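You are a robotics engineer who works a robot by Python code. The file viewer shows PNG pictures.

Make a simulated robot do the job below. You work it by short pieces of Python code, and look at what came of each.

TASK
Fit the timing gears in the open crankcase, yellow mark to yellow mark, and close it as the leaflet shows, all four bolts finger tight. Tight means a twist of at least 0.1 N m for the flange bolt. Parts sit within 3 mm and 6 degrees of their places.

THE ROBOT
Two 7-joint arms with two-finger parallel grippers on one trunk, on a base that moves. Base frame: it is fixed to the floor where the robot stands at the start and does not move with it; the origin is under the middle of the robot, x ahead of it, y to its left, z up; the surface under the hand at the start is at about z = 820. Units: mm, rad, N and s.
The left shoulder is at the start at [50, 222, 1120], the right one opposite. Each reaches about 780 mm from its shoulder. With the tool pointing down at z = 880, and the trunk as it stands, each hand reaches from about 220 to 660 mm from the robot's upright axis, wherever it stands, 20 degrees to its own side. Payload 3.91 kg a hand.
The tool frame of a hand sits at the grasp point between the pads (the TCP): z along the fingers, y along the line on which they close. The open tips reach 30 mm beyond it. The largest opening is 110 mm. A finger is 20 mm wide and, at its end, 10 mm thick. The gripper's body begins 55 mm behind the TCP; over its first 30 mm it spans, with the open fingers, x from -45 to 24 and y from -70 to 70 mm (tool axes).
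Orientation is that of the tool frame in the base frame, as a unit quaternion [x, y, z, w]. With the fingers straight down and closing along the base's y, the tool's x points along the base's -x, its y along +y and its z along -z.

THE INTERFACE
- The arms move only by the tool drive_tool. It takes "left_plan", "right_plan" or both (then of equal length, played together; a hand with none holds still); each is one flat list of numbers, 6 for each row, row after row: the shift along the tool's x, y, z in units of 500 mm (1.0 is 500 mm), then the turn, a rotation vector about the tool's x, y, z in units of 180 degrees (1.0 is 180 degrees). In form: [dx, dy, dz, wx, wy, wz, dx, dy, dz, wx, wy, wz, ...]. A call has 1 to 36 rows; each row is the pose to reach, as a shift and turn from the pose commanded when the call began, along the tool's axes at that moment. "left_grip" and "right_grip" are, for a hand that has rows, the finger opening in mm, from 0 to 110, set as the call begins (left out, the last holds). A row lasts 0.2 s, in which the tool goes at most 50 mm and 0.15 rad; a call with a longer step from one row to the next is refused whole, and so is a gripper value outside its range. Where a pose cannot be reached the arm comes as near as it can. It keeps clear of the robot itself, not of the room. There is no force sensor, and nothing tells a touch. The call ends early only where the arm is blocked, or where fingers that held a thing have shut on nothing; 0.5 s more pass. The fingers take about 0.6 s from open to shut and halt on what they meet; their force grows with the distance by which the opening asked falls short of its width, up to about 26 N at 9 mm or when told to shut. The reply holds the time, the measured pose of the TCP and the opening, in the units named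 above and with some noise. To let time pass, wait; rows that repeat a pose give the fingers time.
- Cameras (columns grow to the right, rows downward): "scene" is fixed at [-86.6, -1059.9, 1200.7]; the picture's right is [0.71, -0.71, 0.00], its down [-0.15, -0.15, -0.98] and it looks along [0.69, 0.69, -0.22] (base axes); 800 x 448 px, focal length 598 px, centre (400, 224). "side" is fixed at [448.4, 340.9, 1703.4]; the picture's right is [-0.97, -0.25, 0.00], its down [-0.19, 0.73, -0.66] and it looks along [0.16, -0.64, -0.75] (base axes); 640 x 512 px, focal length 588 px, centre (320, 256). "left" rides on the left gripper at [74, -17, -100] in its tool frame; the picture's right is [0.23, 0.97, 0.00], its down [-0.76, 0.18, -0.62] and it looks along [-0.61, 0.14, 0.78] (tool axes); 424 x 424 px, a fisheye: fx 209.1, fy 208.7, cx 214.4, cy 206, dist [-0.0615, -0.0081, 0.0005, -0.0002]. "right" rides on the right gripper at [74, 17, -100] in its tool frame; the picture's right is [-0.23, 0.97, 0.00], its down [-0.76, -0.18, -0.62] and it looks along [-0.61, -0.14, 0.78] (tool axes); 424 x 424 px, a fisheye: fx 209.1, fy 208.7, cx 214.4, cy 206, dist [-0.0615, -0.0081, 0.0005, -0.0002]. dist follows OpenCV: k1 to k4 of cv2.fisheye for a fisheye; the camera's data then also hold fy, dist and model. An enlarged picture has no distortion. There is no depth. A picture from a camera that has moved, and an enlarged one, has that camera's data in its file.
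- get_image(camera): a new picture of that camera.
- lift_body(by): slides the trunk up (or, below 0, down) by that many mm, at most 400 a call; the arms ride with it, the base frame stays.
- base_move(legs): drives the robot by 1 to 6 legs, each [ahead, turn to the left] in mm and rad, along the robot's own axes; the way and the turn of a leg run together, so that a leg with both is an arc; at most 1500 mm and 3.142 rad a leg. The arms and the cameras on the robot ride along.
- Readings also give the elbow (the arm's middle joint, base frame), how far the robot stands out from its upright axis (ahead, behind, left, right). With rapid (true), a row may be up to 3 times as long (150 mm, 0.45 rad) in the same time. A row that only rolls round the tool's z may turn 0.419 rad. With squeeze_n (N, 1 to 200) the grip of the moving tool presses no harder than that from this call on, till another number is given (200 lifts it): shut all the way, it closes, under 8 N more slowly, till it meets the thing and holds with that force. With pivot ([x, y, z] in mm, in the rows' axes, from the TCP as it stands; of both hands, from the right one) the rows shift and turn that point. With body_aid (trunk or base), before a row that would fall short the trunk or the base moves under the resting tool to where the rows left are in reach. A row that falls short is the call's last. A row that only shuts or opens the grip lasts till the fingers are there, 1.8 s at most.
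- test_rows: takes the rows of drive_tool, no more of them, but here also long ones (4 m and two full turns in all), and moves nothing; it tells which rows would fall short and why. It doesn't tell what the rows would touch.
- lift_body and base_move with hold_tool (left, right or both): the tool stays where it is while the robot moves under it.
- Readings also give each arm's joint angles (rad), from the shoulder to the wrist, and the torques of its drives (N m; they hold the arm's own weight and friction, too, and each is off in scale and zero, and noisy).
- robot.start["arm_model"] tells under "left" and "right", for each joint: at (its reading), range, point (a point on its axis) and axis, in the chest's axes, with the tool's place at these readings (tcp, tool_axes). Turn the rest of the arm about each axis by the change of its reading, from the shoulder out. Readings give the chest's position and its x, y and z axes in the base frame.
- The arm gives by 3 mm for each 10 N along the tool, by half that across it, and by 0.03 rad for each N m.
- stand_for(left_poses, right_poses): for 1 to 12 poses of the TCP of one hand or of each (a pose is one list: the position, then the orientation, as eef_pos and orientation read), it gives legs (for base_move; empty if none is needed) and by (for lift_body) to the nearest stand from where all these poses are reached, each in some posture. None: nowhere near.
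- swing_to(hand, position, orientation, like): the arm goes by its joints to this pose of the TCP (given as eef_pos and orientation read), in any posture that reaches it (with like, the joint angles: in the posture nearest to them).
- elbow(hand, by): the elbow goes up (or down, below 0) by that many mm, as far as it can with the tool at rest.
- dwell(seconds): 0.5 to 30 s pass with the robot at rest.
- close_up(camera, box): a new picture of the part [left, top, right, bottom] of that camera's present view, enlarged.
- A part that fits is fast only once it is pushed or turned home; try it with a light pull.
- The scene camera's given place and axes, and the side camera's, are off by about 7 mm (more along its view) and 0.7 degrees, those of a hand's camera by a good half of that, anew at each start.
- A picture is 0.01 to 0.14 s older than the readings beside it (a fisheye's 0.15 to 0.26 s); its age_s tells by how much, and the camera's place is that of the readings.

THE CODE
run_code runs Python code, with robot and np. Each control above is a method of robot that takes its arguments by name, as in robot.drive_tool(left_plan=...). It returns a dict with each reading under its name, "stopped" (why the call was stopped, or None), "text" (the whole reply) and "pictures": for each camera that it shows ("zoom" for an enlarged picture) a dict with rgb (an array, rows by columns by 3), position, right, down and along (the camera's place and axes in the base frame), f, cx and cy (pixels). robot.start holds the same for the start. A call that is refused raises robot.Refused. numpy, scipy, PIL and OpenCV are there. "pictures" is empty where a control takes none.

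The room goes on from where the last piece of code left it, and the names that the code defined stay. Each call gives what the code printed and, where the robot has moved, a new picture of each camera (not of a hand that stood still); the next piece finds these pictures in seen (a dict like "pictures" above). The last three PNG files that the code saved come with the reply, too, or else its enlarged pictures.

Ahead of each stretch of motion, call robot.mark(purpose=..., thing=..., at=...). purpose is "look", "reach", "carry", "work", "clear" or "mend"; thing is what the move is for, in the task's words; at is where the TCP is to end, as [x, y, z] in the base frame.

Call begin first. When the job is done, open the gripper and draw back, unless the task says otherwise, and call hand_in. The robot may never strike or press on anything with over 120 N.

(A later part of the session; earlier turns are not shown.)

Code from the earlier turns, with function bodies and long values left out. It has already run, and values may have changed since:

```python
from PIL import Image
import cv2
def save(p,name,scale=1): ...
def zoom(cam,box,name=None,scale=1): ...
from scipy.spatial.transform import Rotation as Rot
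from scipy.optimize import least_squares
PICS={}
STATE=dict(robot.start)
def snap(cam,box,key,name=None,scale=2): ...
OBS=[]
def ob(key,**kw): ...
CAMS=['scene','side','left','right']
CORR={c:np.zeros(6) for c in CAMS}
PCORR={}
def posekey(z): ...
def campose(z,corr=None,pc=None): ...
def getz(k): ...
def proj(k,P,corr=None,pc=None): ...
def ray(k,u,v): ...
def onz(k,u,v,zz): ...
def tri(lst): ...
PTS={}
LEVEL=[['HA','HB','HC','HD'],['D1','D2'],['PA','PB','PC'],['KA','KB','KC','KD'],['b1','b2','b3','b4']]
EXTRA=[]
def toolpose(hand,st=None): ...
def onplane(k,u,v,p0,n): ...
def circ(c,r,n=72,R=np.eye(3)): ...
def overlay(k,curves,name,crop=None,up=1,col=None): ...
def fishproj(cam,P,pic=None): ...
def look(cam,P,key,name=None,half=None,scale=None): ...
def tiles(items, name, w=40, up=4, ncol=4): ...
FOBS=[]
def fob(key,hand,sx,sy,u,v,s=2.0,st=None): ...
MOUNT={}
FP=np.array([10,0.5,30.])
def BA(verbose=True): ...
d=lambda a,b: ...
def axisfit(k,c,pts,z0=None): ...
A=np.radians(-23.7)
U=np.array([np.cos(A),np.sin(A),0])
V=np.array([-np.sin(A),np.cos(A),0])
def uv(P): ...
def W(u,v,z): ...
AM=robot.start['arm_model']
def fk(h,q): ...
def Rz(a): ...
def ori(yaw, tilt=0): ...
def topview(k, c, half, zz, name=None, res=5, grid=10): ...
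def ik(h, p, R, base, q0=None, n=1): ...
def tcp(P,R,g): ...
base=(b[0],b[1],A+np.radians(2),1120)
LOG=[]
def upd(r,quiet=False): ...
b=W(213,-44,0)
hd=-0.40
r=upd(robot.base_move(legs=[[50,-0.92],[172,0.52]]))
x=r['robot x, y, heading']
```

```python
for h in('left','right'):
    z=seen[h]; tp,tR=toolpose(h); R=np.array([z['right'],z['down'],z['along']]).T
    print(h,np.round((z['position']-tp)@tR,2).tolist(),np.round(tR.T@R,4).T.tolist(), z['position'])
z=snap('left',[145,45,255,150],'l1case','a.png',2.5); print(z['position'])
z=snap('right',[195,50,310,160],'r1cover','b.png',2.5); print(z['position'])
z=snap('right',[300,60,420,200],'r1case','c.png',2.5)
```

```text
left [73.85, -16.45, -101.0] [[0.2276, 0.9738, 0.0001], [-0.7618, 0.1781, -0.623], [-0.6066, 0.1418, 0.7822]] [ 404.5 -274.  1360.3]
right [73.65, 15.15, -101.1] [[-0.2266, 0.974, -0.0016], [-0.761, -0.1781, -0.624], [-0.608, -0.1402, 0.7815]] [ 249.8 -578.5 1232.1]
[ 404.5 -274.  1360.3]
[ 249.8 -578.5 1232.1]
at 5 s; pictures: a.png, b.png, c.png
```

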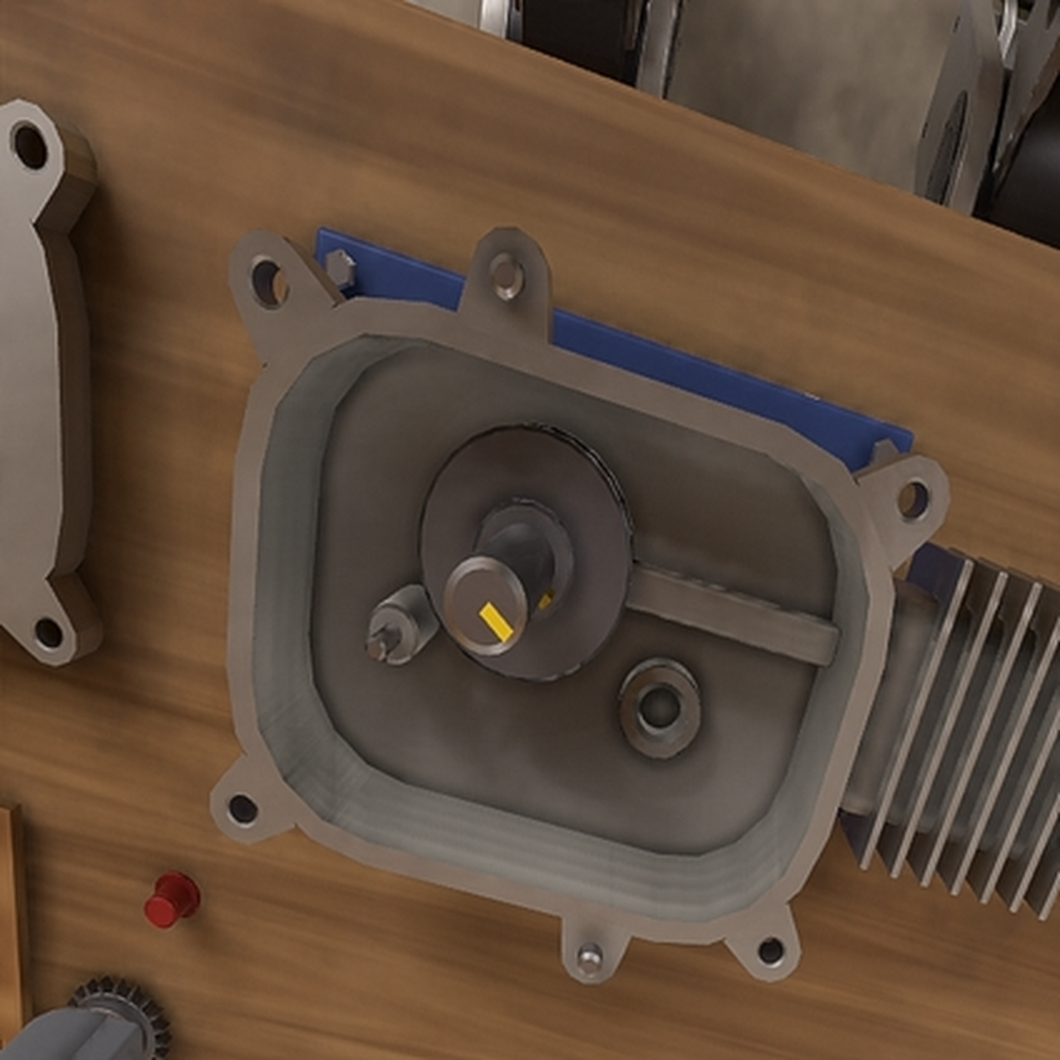

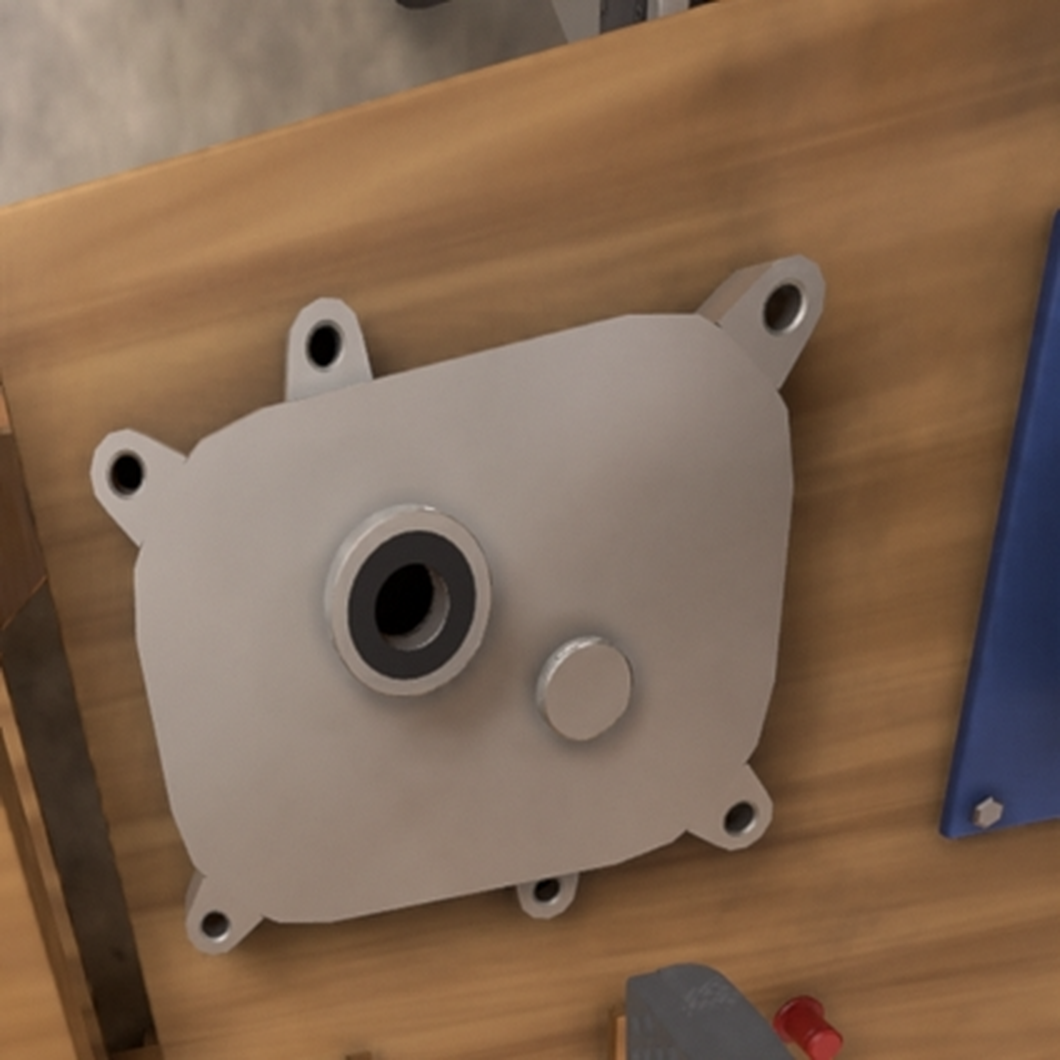

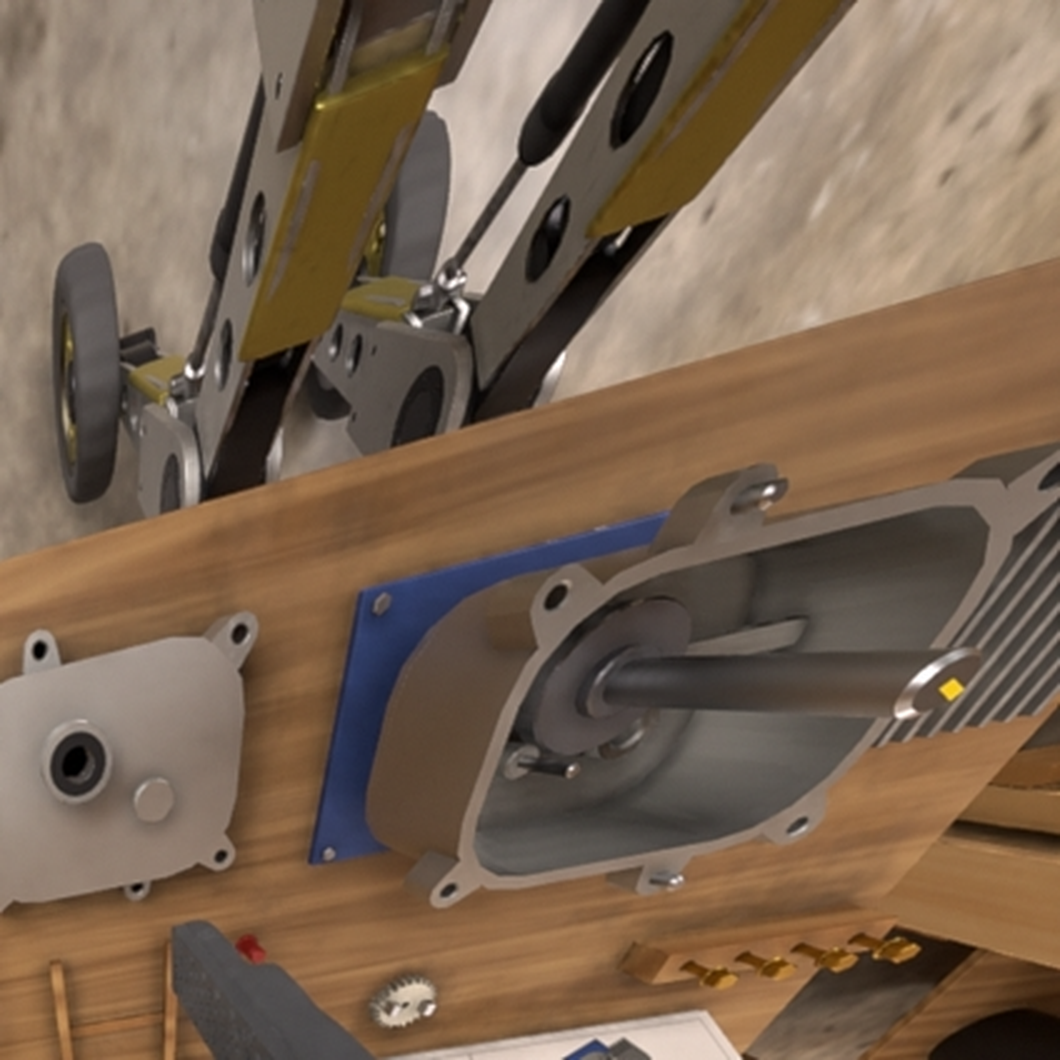

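```python
def orth(R): U_,_,Vt=np.linalg.svd(R); return U_@Vt
for h,s in(('right',1),('left',-1)):
    rr=np.array([-.2272*s,.9738,0]); al=np.array([-.6074,-.1417*s,.7817])
    MOUNT[h]=(np.array([74.1,16.8*s,-100.2]),orth(np.array([rr,np.cross(al,rr),al]).T))
CMD={}; USECMD={'left':False,'right':False}
def fuse(z,tp,tq,cmd=None):
    h=z['cam']; mp,mR=MOUNT[h]
    if 'raw' not in z: z['raw']=(np.array(z['position']),orth(np.array([z['right'],z['down'],z['along']]).T))
    R1=z['raw'][1]@mR.T; p1=z['raw'][0]-R1@mp; R2=Rot.from_quat(tq).as_matrix()
    R=orth(R1+R2); p=(p1+tp)/2
    if cmd is not None: p=(p+cmd[0])/2
    z['T']=(p,R); C=R@mR; z['position']=p+R@mp; z['right'],z['down'],z['along']=C.T; z.pop('_R',None)
for k,z in PICS.items():
    if z['cam'] in MOUNT: fuse(z,z['tp'],z['tq'])
for i,f in enumerate(FOBS):
    T=PICS['r0case' if f[1]=='right' else 'l0case']['T']; FOBS[i]=f[:6]+T+f[8:]
def snap(cam,box,key,name=None,scale=2):
    r=robot.close_up(camera=cam,box=list(map(float,box))); z=dict(r['pictures']['zoom'])
    z['cam']=cam; z['scale']=scale
    if cam in MOUNT:
        z['tp']=np.array(STATE[cam+'_eef_pos']); z['tq']=np.array(STATE[cam+'_orientation']); fuse(z,z['tp'],z['tq'],CMD[cam] if USECMD[cam] else None)
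    PICS[key]=z
    if name: save(z,name,scale)
    return z
ob('l1case',HB=(269,283),HC=(913,499),HD=(771,951),HA=(242,808),D2=(505,276),D1=(589,961),crank=(485,606),gov=(376,649),bore=(659,712),PB=(341,269),KC=(29,146),KD=(48,631),red=(161,911))
ob('r1cover',KB=(126,473),KC=(785,307),KD=(740,819),KA=(215,925),KD2=(323,346),KD1=(546,889),boss=(412,605),cap=(586,692),PA=(989,813),red=(825,1046))
ob('r1case',HB=(558,596),HA=(449,891),HD=(798,826),crank=(944,682),gov=(574,771),D2=(779,490,3),D1=(677,881,2),PB=(382,603),gg=(406,1003,2))
print(proj('l1case',PTS['crank']),proj('l1case',PTS['HA']),proj('r1cover',PTS['boss']),proj('r1cover',PTS['KB']))
look('left',PTS['gg'],'l1gg','a.png',half=25); look('left',PTS['camtop']-[0,0,30],'l1cam','b.png',half=25); look('left',PTS['b2'],'l1bolt','c.png',half=30);
```

```text
[491.08 609.05] [246.26 810.85] [408.25 600.71] [122.99 465.26]
at 5 s; pictures: a.png, b.png, c.png
```

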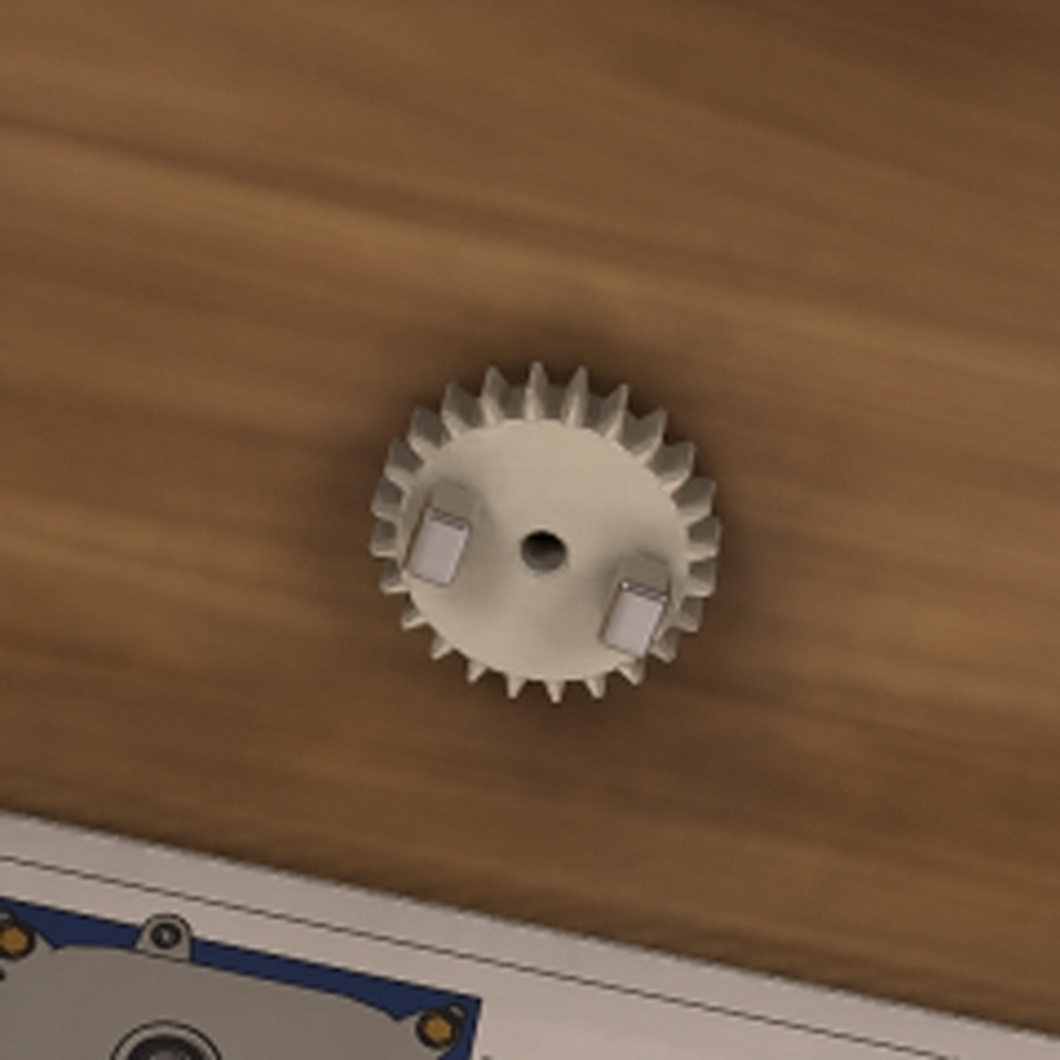

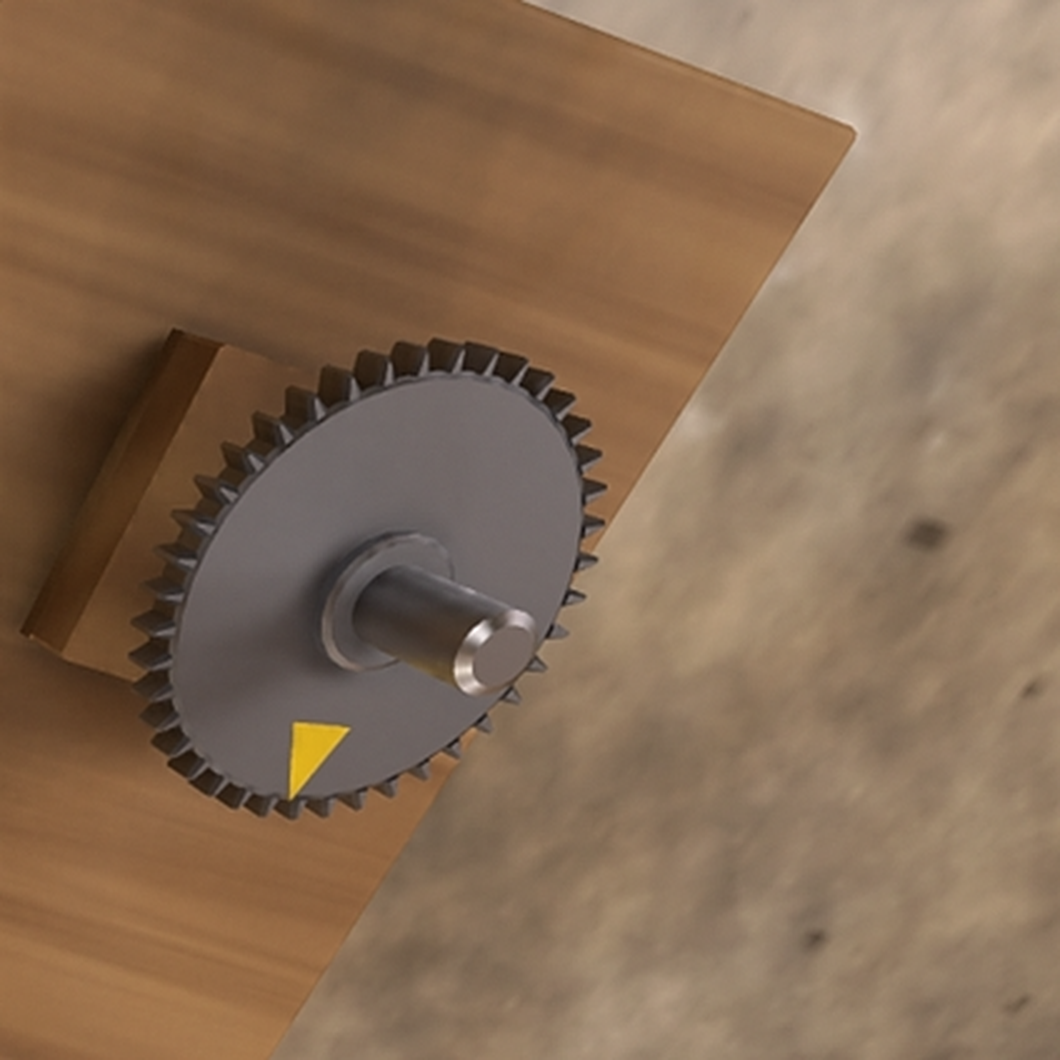

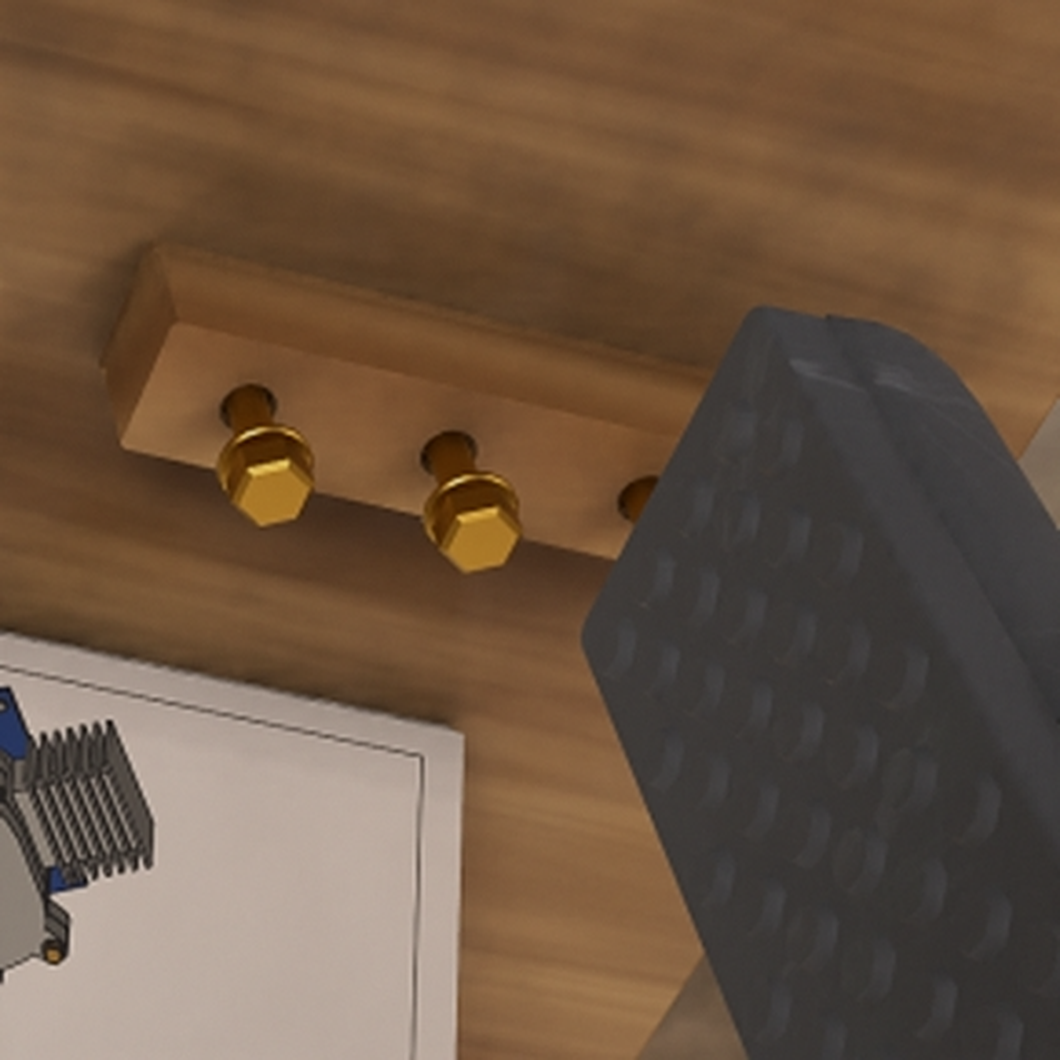

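```python
ob('l1gg',gg=(544,552)); ob('l1cam',camtop=(502,655),cammark=(289,802,2)); ob('l1bolt',b1=(274,496),b2=(481,543))
import inspect,time
from scipy.sparse import lil_matrix
def BA(verbose=True):
    names=sorted({o[1] for o in OBS})
    names=[n for n in names if len({posekey(PICS[o[0]]) for o in OBS if o[1]==n})>=2]
    obs=[o for o in OBS if o[1] in names]
    keys=sorted({o[0] for o in obs})
    pk=sorted({posekey(PICS[k]) for k in keys if PICS[k]['cam'] in('left','right')})
    P0=np.array([tri([(o[0],o[2],o[3]) for o in obs if o[1]==n]) for n in names])
    x0=np.concatenate([np.concatenate([CORR[c] for c in CAMS]),np.concatenate([PCORR.get(k,np.zeros(6)) for k in pk]),P0.ravel(),FP])
    grp={k:([names.index(o[1]) for o in obs if o[0]==k],np.array([o[2:4] for o in obs if o[0]==k]),np.array([o[4] for o in obs if o[0]==k])) for k in keys}
    def unpack(x):
        return {c:x[6*i:6*i+6] for i,c in enumerate(CAMS)},{k:x[24+6*i:30+6*i] for i,k in enumerate(pk)},x[24+6*len(pk):-3].reshape(-1,3)
    def fres(corr,fp):
        return np.array([(proj(k,tp+tR@[sx*fp[0],sy*(w/2+fp[1]),fp[2]],corr,{})-(u,v))/(s if PICS[k]['cam']==h else 4*s) for k,h,sx,sy,u,v,tp,tR,w,s in FOBS])
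    def f(x):
        corr,pc,P=unpack(x); r=[]
        for k in keys:
            i,uv_,s=grp[k]; r.append(((proj(k,P[i],corr,pc)-uv_)/s[:,None]).ravel())
        for c in CAMS:
            s=1 if c in('scene','side') else .55
            r.append(corr[c]/(np.array([4,4,8,.007,.007,.007])*s))
        for k in pk: r.append(pc[k]/np.array([.5,.5,.5,.001,.001,.001]))
        for L in LEVEL:
            zs=np.array([P[names.index(n),2] for n in L if n in names]); r.append((zs-zs.mean())/.1)
        d=dict(zip(names,P))
        for e in EXTRA: r.append(np.atleast_1d(e(d,corr,pc)))
        r.append(fres(corr,x[-3:]).ravel()); r.append((x[-3:]-[10,.5,30])/[.5,1,.5])
        return np.concatenate(r)
    sc=np.concatenate([np.tile([1,1,1,.002,.002,.002],4+len(pk)),np.ones(P0.size+3)])
    s=least_squares(f,x0,x_scale=sc,loss='soft_l1',f_scale=2,max_nfev=10,ftol=1e-5)
    corr,pc,P=unpack(s.x); CORR.update(corr); PCORR.update(pc); PTS.update(dict(zip(names,P))); FP[:]=s.x[-3:]
    cov=np.linalg.pinv(s.jac.T@s.jac); sd=np.sqrt(np.diag(cov)); cs,_,Ps=unpack(sd)
    for c in CAMS: print(c,corr[c][:3],np.degrees(corr[c][3:]),'+-',cs[c][:3],np.degrees(cs[c][3:]))
    print('FP',FP,sd[-3:],'fres max',np.abs(fres(corr,FP)).max().round(1),'pc max',np.abs(np.array(list(pc.values()))).max(0)*[1,1,1,1000,1000,1000])
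    if verbose:
        for n,p,q in zip(names,P,Ps):
            if verbose is True or n in verbose: print(n,uv(p),q)
    for o in obs:
        e=proj(o[0],PTS[o[1]])-o[2:4]
        if np.linalg.norm(e)>2.5*o[4]: print('res',o[:2],e)
    print('cost',round(s.cost,1),len(obs))
t=time.time(); BA(['HA','HC','crank','cg','cgm','red','gg','camtop','cammark','b1','boss','gov','bore']); print(time.time()-t)
g=uv(PTS['gg']); c=uv(PTS['cg'])
a=topview('l1gg',g,30,g[2],res=10); b=topview('s_gear',g,30,g[2],res=10); c1=topview('s_gear',c,30,c[2],res=10); c2=topview('l1case',uv(PTS['crank']),15,PTS['crank'][2],res=20)
Image.fromarray(np.vstack([np.hstack([a,b]),np.hstack([c1,c2])])).save('a.png')
def ang(d): return np.degrees(np.arctan2(d[1],d[0]))
w1=tri([('l1gg',438,550),('s_gear',294,679),('c_gear',411,170)]); w2=tri([('l1gg',634,620),('s_gear',172,762),('c_gear',353,104)])
print(uv(w1)-g,uv(w2)-g,ang(uv(w2)-uv(w1)),'cg',ang(uv(PTS['cgm'])-c),'cam',ang(uv(PTS['cammark'])-uv(PTS['camtop'])),'bore',ang(uv(PTS['bore'])-uv(PTS['crank'])),'gov',ang(uv(PTS['gov'])-uv(PTS['crank'])))
```

```text
scene [ 2.12  5.55 -0.39] [0.53 0.37 0.16] +- [0.98 1.06 1.66] [0.06 0.06 0.06]
side [0.86 4.03 2.62] [-0.08  0.47 -0.08] +- [1.22 1.13 1.72] [0.07 0.07 0.07]
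left [2.14 0.97 1.22] [-0.17  0.4   0.06] +- [0.23 0.38 0.69] [0.09 0.07 0.05]
right [ 1.03  1.11 -0.43] [0.1  0.37 0.08] +- [0.27 0.4  0.68] [0.09 0.09 0.05]
FP [ 9.81  0.99 30.15] [0.06 0.22 0.49] fres max 1.2 pc max [0.6  0.73 0.77 0.75 0.55 1.02]
HA [ 608.85 -184.16  944.16] [0.56 0.48 0.79]
HC [483.28 -12.82 944.1 ] [0.51 0.48 0.79]
b1 [766.42 116.94 877.9 ] [1.03 0.63 1.02]
bore [560.49 -64.06 882.51] [0.63 0.67 1.24]
boss [ 515.08 -377.12  867.77] [0.53 0.56 0.92]
cammark [543.18 203.79 891.17] [0.78 0.7  1.06]
camtop [505.92 197.09 936.75] [0.69 0.66 0.91]
cg [ 749.94 -260.71  840.64] [0.79 0.68 1.01]
cgm [ 762.91 -256.8   840.89] [0.81 0.69 1.01]
crank [ 526.72 -114.1  1024.01] [0.45 0.38 0.73]
gg [773.41 -89.93 830.86] [0.9  0.63 1.07]
gov [ 554.68 -148.75  948.93] [0.51 0.43 0.81]
red [ 686.48 -237.58  845.25] [0.7  0.59 0.97]
res ('l0case', 'D2') [-2.87  2.56]
res ('l0case', 'D1') [-2.42  3.66]
res ('l0cam', 'cammark') [ 0.76 -3.85]
cost 77.4 150
1.0376412868499756
[ -2.1  -14.87  10.09] [ 2.18 14.92 10.17] 81.82811704200171 cg 16.737332974494834 cam 10.18965176364537 bore 55.980534261803065 gov -51.103636922011496
at 5 s; pictures: a.png
```

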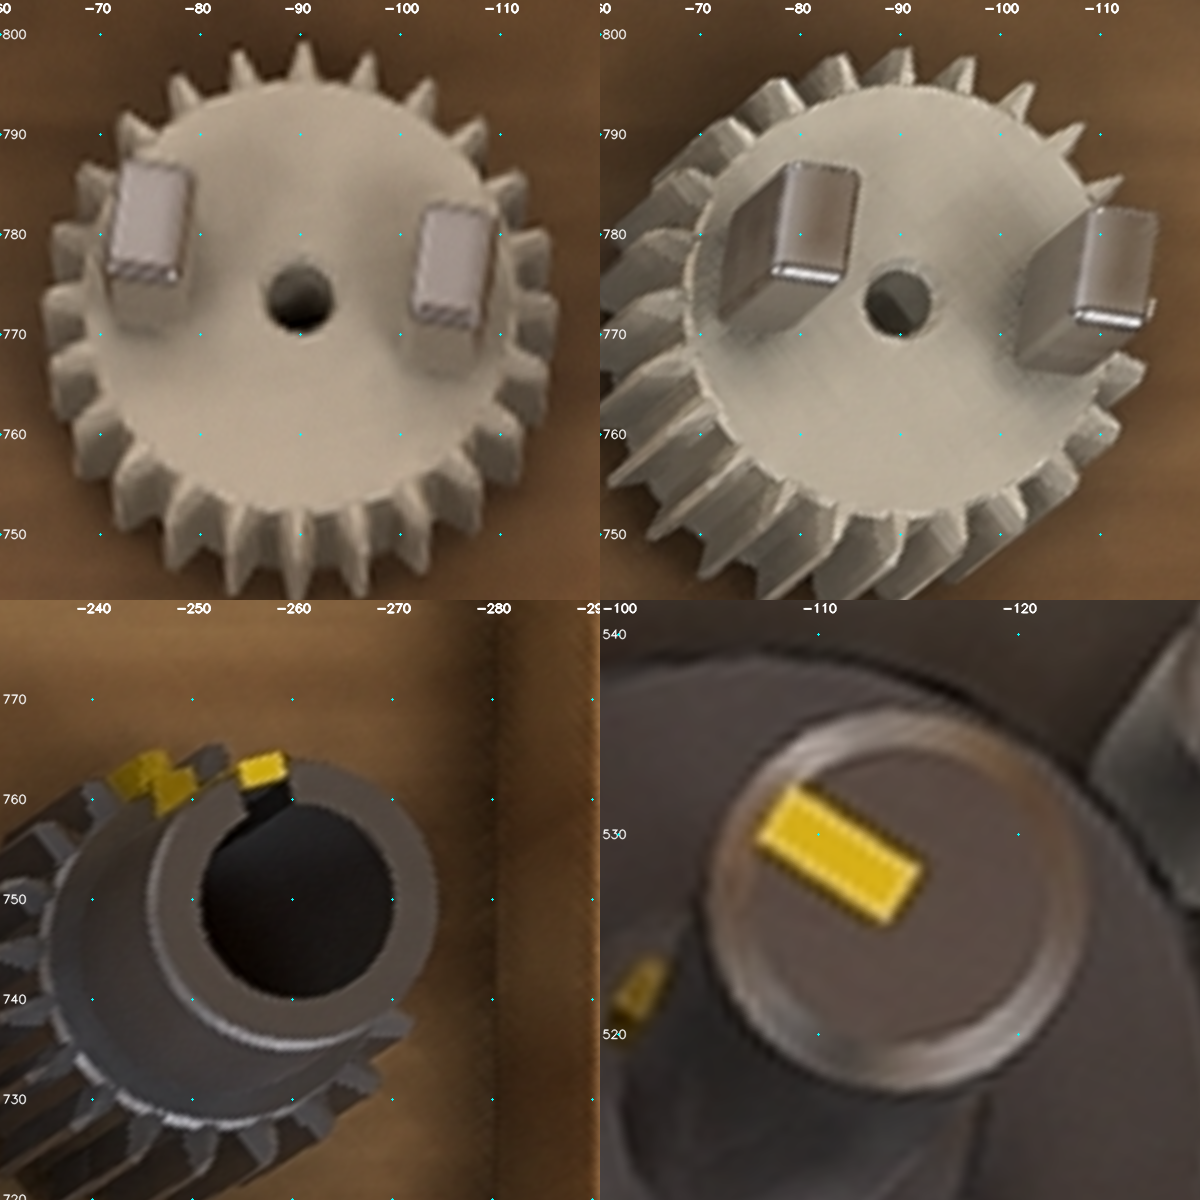

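```python
from scipy.spatial.transform import Slerp
def pictool(k):
    z=getz(k); h=z['cam']; p,R=campose(z); c=CORR[h]; mp,mR=MOUNT[h]
    Rc=mR@Rot.from_rotvec(c[3:]).as_matrix(); pc=mp+mR@c[:3]; Rt=R@Rc.T; return p-Rt@pc,Rt
R0=Rz(-0.3866)@np.diag([-1.,1,-1])
CMD['left']=(pictool('l1case')[0],R0); CMD['right']=(pictool('r1case')[0],R0)
print(CMD['left'][0],CMD['right'][0])
def dense(start,wps,rnd=40):
    ps=[np.array(start[0],float)]+[np.array(w[0],float) for w in wps]; Rs=[start[1]]+[w[1] for w in wps]
    P=[ps[0]];Q=[Rs[0]]
    for i in range(len(ps)-1):
        rv=Rot.from_matrix(Rs[i].T@Rs[i+1]).as_rotvec(); n=max(2,int(max(np.linalg.norm(ps[i+1]-ps[i]),np.linalg.norm(rv)*300)*2))
        t=np.arange(1,n+1)/n; P+=list(ps[i]+t[:,None]*(ps[i+1]-ps[i])); Q+=list(Rs[i]@Rot.from_rotvec(t[:,None]*rv).as_matrix())
    P=np.array(P);Q=np.array(Q); n=len(P)
    if rnd and len(wps)>1:
        cP=np.cumsum(np.r_[np.zeros((1,3)),P],0); cQ=np.cumsum(np.r_[np.zeros((1,3,3)),Q],0); i=np.arange(n); w=np.minimum(np.minimum(i,n-1-i),int(rnd*2))
        P=(cP[i+w+1]-cP[i-w])/(2*w+1)[:,None]; Q=np.array([orth(m) for m in (cQ[i+w+1]-cQ[i-w])])
    return P,Q
def timeline(P,Q,step,astep):
    d=np.linalg.norm(np.diff(P,axis=0),axis=1)/step; a=Rot.from_matrix(np.einsum('nji,njk->nik',Q[:-1],Q[1:])).magnitude()/astep
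    return np.r_[0,np.cumsum(np.maximum(d,a)+1e-9)]
def ease(n):
    i=np.arange(n); w=np.minimum(np.minimum((i+1)/2.5,(n-i)/3),1); return w/w.max()
def plan(paths,step=40,astep=.14,rnd=40):
    D={h:dense(CMD[h],w,rnd) for h,w in paths.items()}; T={h:timeline(*D[h],step,astep) for h in D}
    L=max(t[-1] for t in T.values()); n=1
    while ease(n).sum()<L: n+=1
    s=np.cumsum(ease(n)); s/=s[-1]; out={}
    for h in D:
        P,Q=D[h]; t=T[h]; tt=np.clip(s*t[-1],0,t[-1])
        out[h]=list(zip(np.stack([np.interp(tt,t,P[:,j]) for j in range(3)],1),Slerp(t,Rot.from_matrix(Q))(tt).as_matrix()))
    return out
def torows(h,poses):
    p0,R0=CMD[h]; rows=[]; prev=np.zeros(3)
    for p,R in poses:
        rv=Rot.from_matrix(R0.T@R).as_rotvec(); a=np.linalg.norm(rv)
        if a>1e-6:
            alt=rv/a*(a-2*np.pi)
            if np.linalg.norm(alt-prev)<np.linalg.norm(rv-prev): rv=alt
        prev=rv; rows+=list(R0.T@(p-p0)/500)+list(rv/np.pi)
    return [float(x) for x in rows]
def test(**paths):
    pl=plan(paths); print('rows',len(next(iter(pl.values()))))
    r=robot.test_rows(**{h+'_plan':torows(h,v[:36]) for h,v in pl.items()}); print(r['text'])
def testposes(h,poses): print(robot.test_rows(**{h+'_plan':torows(h,poses)})['text'])
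ERR={'left':[],'right':[]}
def report(h):
    p,R=toolpose(h); e=p-CMD[h][0]; er=Rot.from_matrix(R@CMD[h][1].T).as_rotvec(); ERR[h].append(np.r_[uv(e),np.degrees(uv(er))])
    print(h,'t',STATE['t'],'at',uv(p),'err',uv(e),np.degrees(uv(er)),'w',STATE[h+'_gripper_width'],'\n   q',np.array(STATE[h+'_joint angles']),'tau',np.array(STATE[h+'_joint torques']))
def play(pl,grip=None,quiet=False,**kw):
    n=len(next(iter(pl.values()))); k=int(np.ceil(n/36)); ed=np.linspace(0,n,k+1).astype(int)
    for a,b in zip(ed[:-1],ed[1:]):
        args={h+'_plan':torows(h,v[a:b]) for h,v in pl.items()}
        if a==0: args.update({h+'_grip':float(g) for h,g in (grip or {}).items()})
        r=upd(robot.drive_tool(**args,**kw))
        for h,v in pl.items(): CMD[h]=v[b-1]
        if r.get('stopped') or 'short' in r['text']: print(r['text']); break
    if not quiet:
        for h in pl: report(h)
    return r
def go(h,wps,grip=None,step=40,astep=.14,rnd=40,**kw):
    return play(plan({h:wps},step,astep,rnd),None if grip is None else {h:grip},**kw)
def setgrip(h,g,**kw): return play({h:[CMD[h]]},{h:g},**kw)
def tilted(axis,zc,yaw,t=30,s=3):
    # pose with the fingers' low corner at height zc and the part's upright axis s mm beyond that corner
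    R=ori(yaw,t); g=np.array([-9.8,0,30])+s*np.array([np.cos(np.radians(t)),0,np.sin(np.radians(t))])
    return np.array([axis[0],axis[1],zc])-R@g,R
def upright(axis,ztip,yaw): return np.array([axis[0],axis[1],ztip+30.]),ori(yaw)
pre_r=tilted(PTS['cg'],875,-100); pre_l=upright(PTS['camtop'],975,72)
test(right=[pre_r],left=[pre_l])
testposes('right',[pre_r,tilted(PTS['cg'],832.6,-100),tilted(PTS['cg'],950,-100),tilted(PTS['crank'],1070,-60.6),tilted(PTS['crank'],931,-60.6)])
testposes('left',[pre_l,upright(PTS['camtop'],914,72),upright(PTS['camtop'],1065,60),upright(PTS['bore'],1065,-62),upright(PTS['bore'],953,-62)])
```

```text
[ 479.92 -286.44 1259.99] [ 311.54 -621.27 1132.06]
rows 15
every row is in reach
every row is in reach
every row is in reach
at 5 s; pictures: scene, side
```

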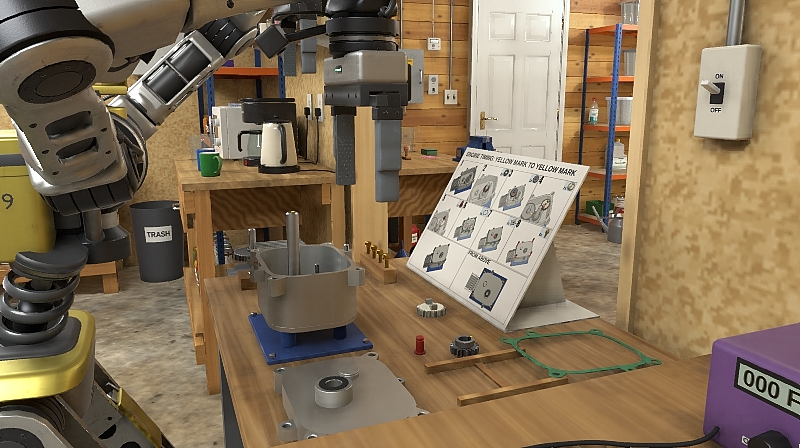

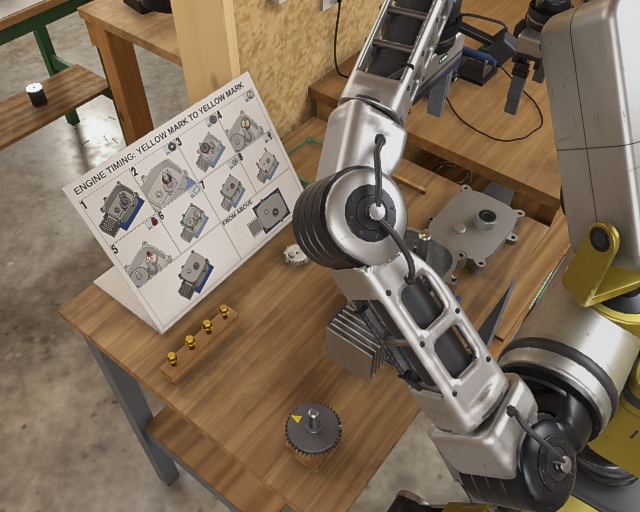

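```python
robot.mark(purpose='reach',thing='crank timing gear',at=tilted(PTS['cg'],832.6,-100)[0].tolist())
r=play(plan(dict(right=[pre_r],left=[pre_l])),dict(right=46,left=36)); print(r['text']); print(r['pictures'].keys())
look('right',PTS['cg'],'r2cg','a.png',half=60); look('left',PTS['camtop']-[0,0,25],'l2cam','b.png',half=60); look('scene',PTS['cg']+[0,0,30],'c2','c.png');
```

```text
right t 8.1 at [ 748.03 -268.8   906.4 ] err [-0.26  1.27  0.52] [-0.06  0.16  0.05] w 45.9 
   q [-1.15  2.39  0.68  1.4   2.61 -0.86  1.83] tau [14.51  3.81  5.03 -2.07  0.33  0.12 -0.06]
left t 8.1 at [ 504.61  196.17 1005.  ] err [-1.32 -0.92  0.  ] [-0.01  0.16  0.11] w 35.4 
   q [ 2.16  1.16 -1.9   2.36  1.89 -1.56  2.4 ] tau [ 4.74 -2.77  4.99 -1.3  -0.09  0.16  0.17]
t: 8.1
left_eef_pos: [540.9, -23.2, 1005.0]
left_orientation: [-0.41, 0.912, 0.001, -0.001]
left_gripper_width: 35.4
left_joint angles: [2.161, 1.155, -1.897, 2.361, 1.89, -1.564, 2.398]
left_joint torques: [4.74, -2.77, 4.99, -1.3, -0.09, 0.16, 0.17]
left_elbow: [517.4, 267.6, 1191.6]
right_eef_pos: [576.9, -546.8, 906.4]
right_orientation: [0.852, 0.456, 0.227, -0.123]
right_gripper_width: 45.9
right_joint angles: [-1.145, 2.393, 0.679, 1.396, 2.609, -0.86, 1.826]
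right_joint torques: [14.51, 3.81, 5.03, -2.07, 0.33, 0.12, -0.06]
right_elbow: [264.1, -609.2, 1200.0]
left joints allow a turn about the tool's z of: [5.411, -0.524]
right joints allow a turn about the tool's z of: [1.222, -4.712]
trunk travel left (down, up): [-362.0, 121.0]
robot x, y, heading: [179.4, -123.7, -0.387]
stands out: [580.0, 293.0, 549.0, 487.0]
chest position: [179.9, -125.5, 1119.3]
chest axes: [[0.9263, -0.3768, 0.0001], [0.3768, 0.9263, 0.0001], [-0.0001, -0.0001, 1.0]]
dict_keys([])
at 8 s; pictures: scene, right, left, side, a.png, b.png, c.png
```

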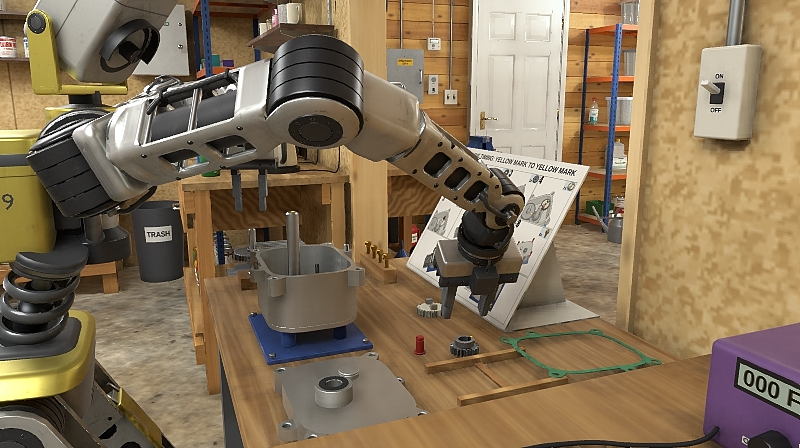

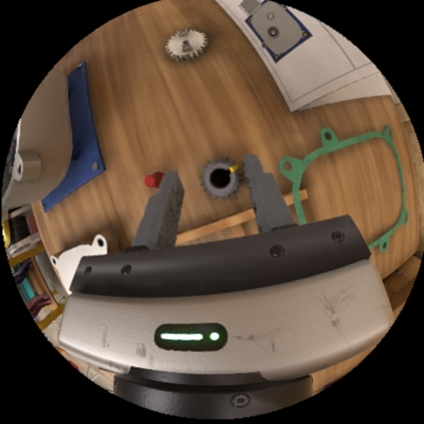

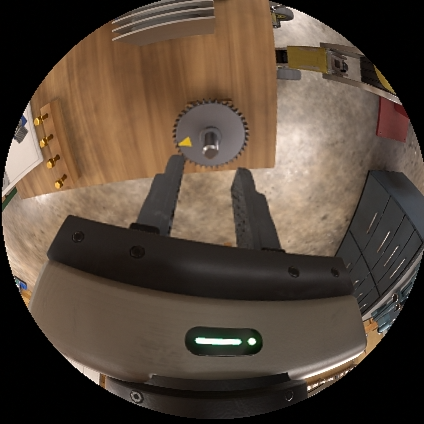

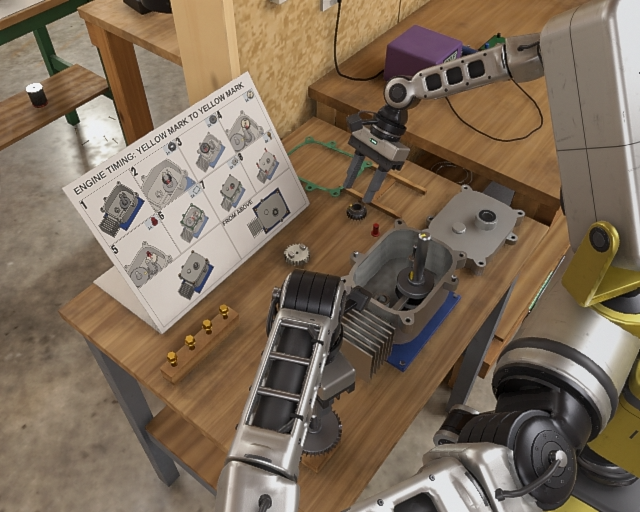

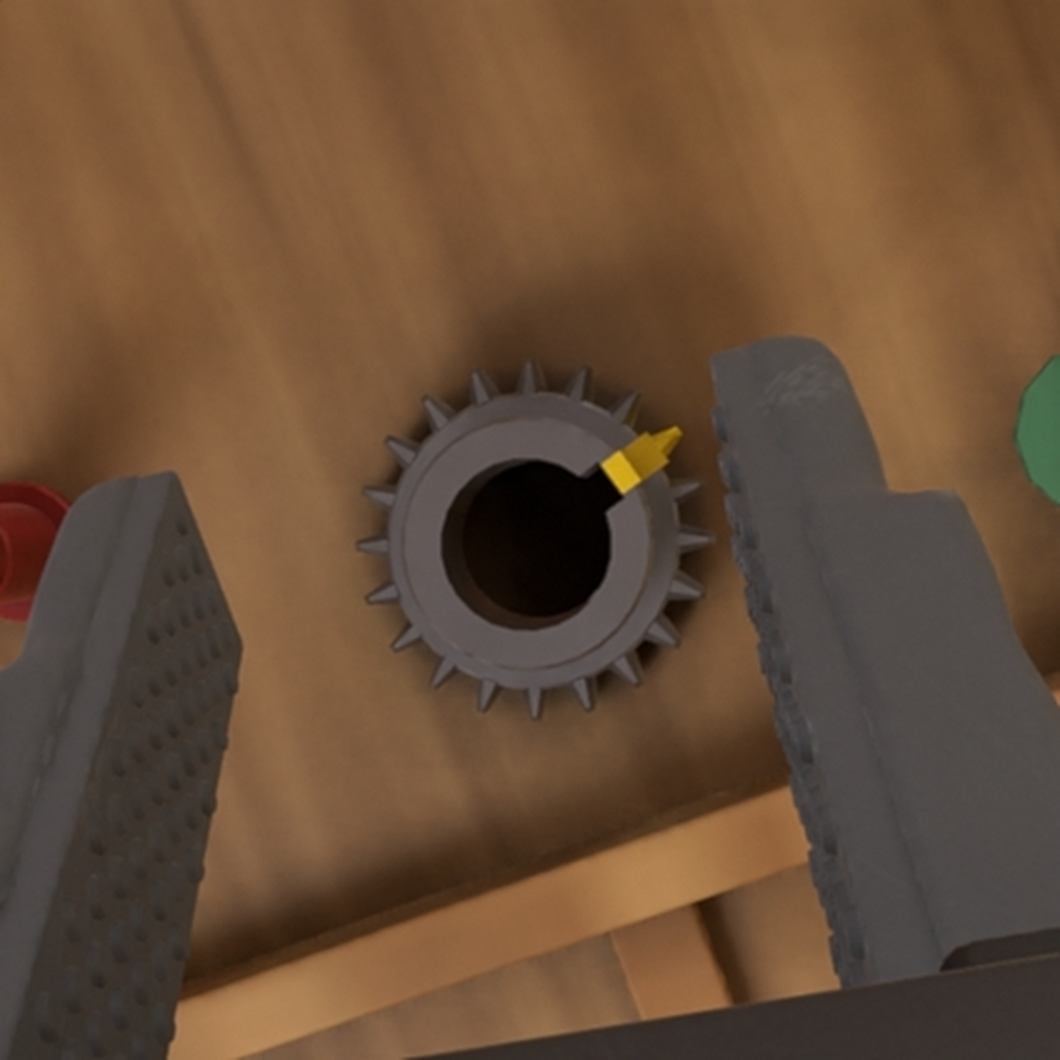

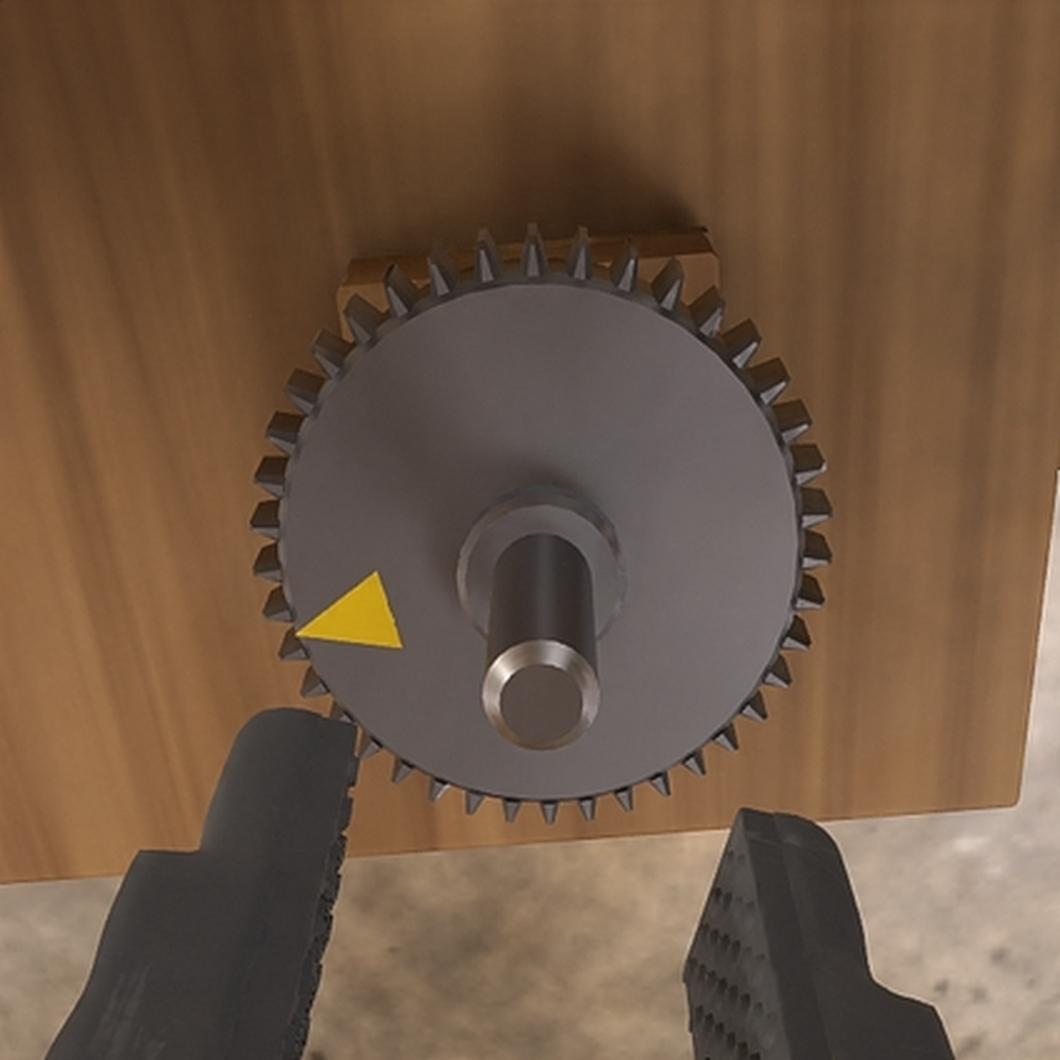

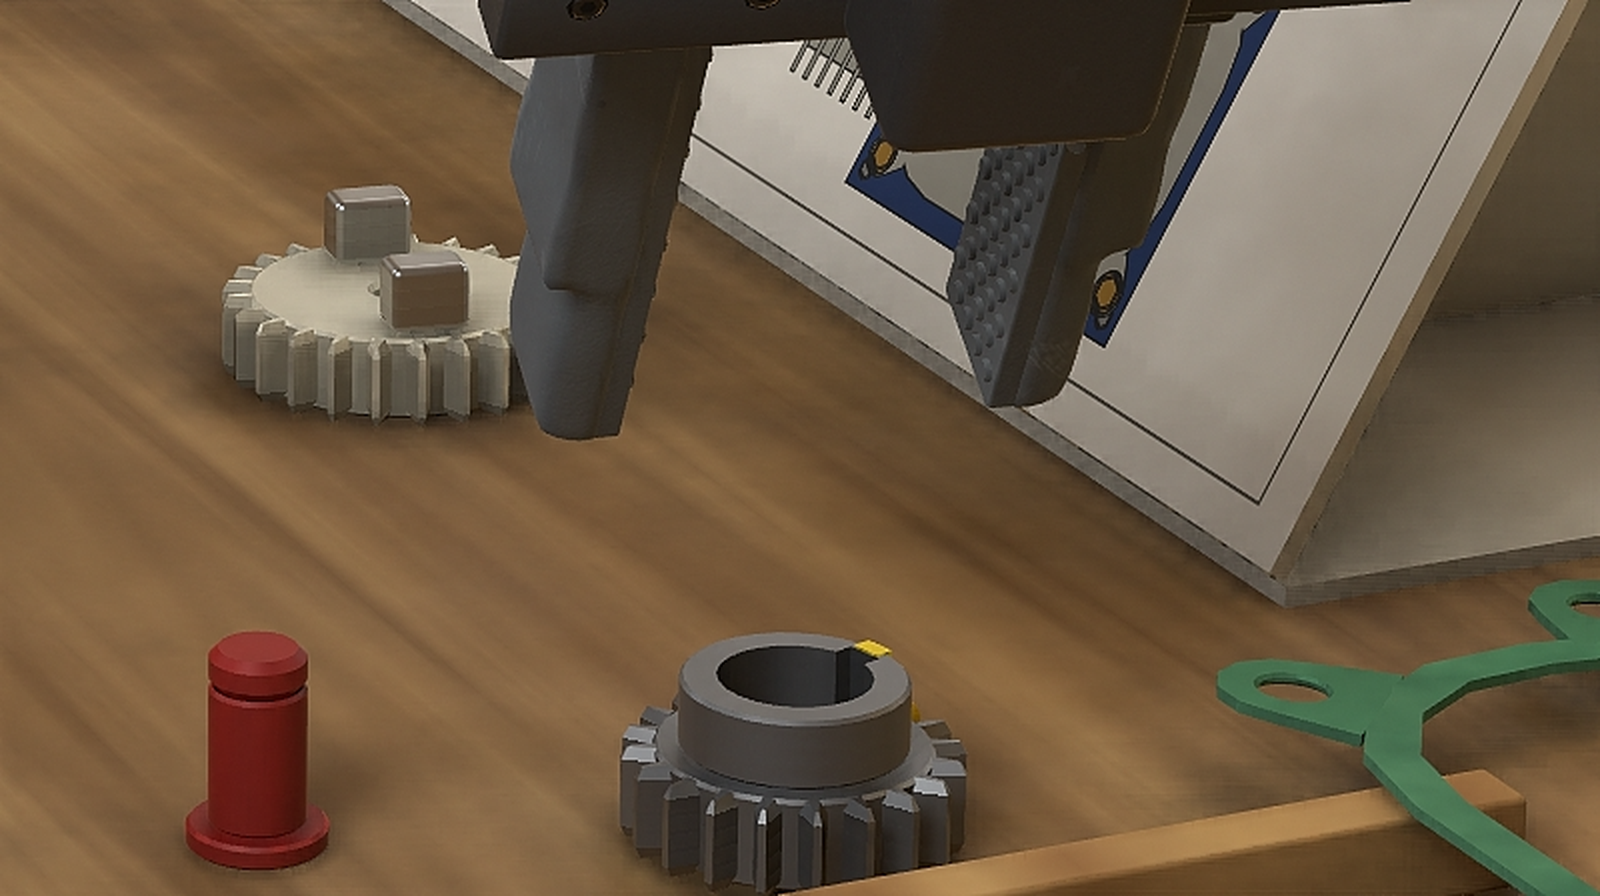

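```python
ob('r2cg',cg=(526,544),cgm=(622,472)); ob('l2cam',camtop=(541,704),cammark=(296,635,2))
for a in [('r2cg','right',1,-1,175,471,3),('r2cg','right',-1,-1,243,649,3),('r2cg','right',1,1,709,356,3),('c2','right',-1,-1,620,436,1.2),('c2','right',-1,1,986,408,1.2),('c2','right',1,1,946,290,1.5),
          ('l2cam','left',1,1,741,807,3),('l2cam','left',-1,1,682,980,3),('l2cam','left',1,-1,358,724,3)]: fob(*a)
def multi(cam,tag,names,half=20,w=60,up=2,name='a.png',show=True):
    it=[]
    for n in names:
        k=f'{tag}{n}'; look(cam,PTS[n],k,half=half); it.append((k,'',PTS[n]))
    if show: tiles(it,name,w=w,up=up)
    return it
it=multi('right','r2',['G1','G2','G3','G4','GDa','gg','red','PA','KD'],show=False)+multi('left','l2',['b1','b2','b3','b4'],show=False)
tiles(it,'a.png',w=80,up=2,ncol=5)
```

```text
at 8 s; pictures: a.png
```

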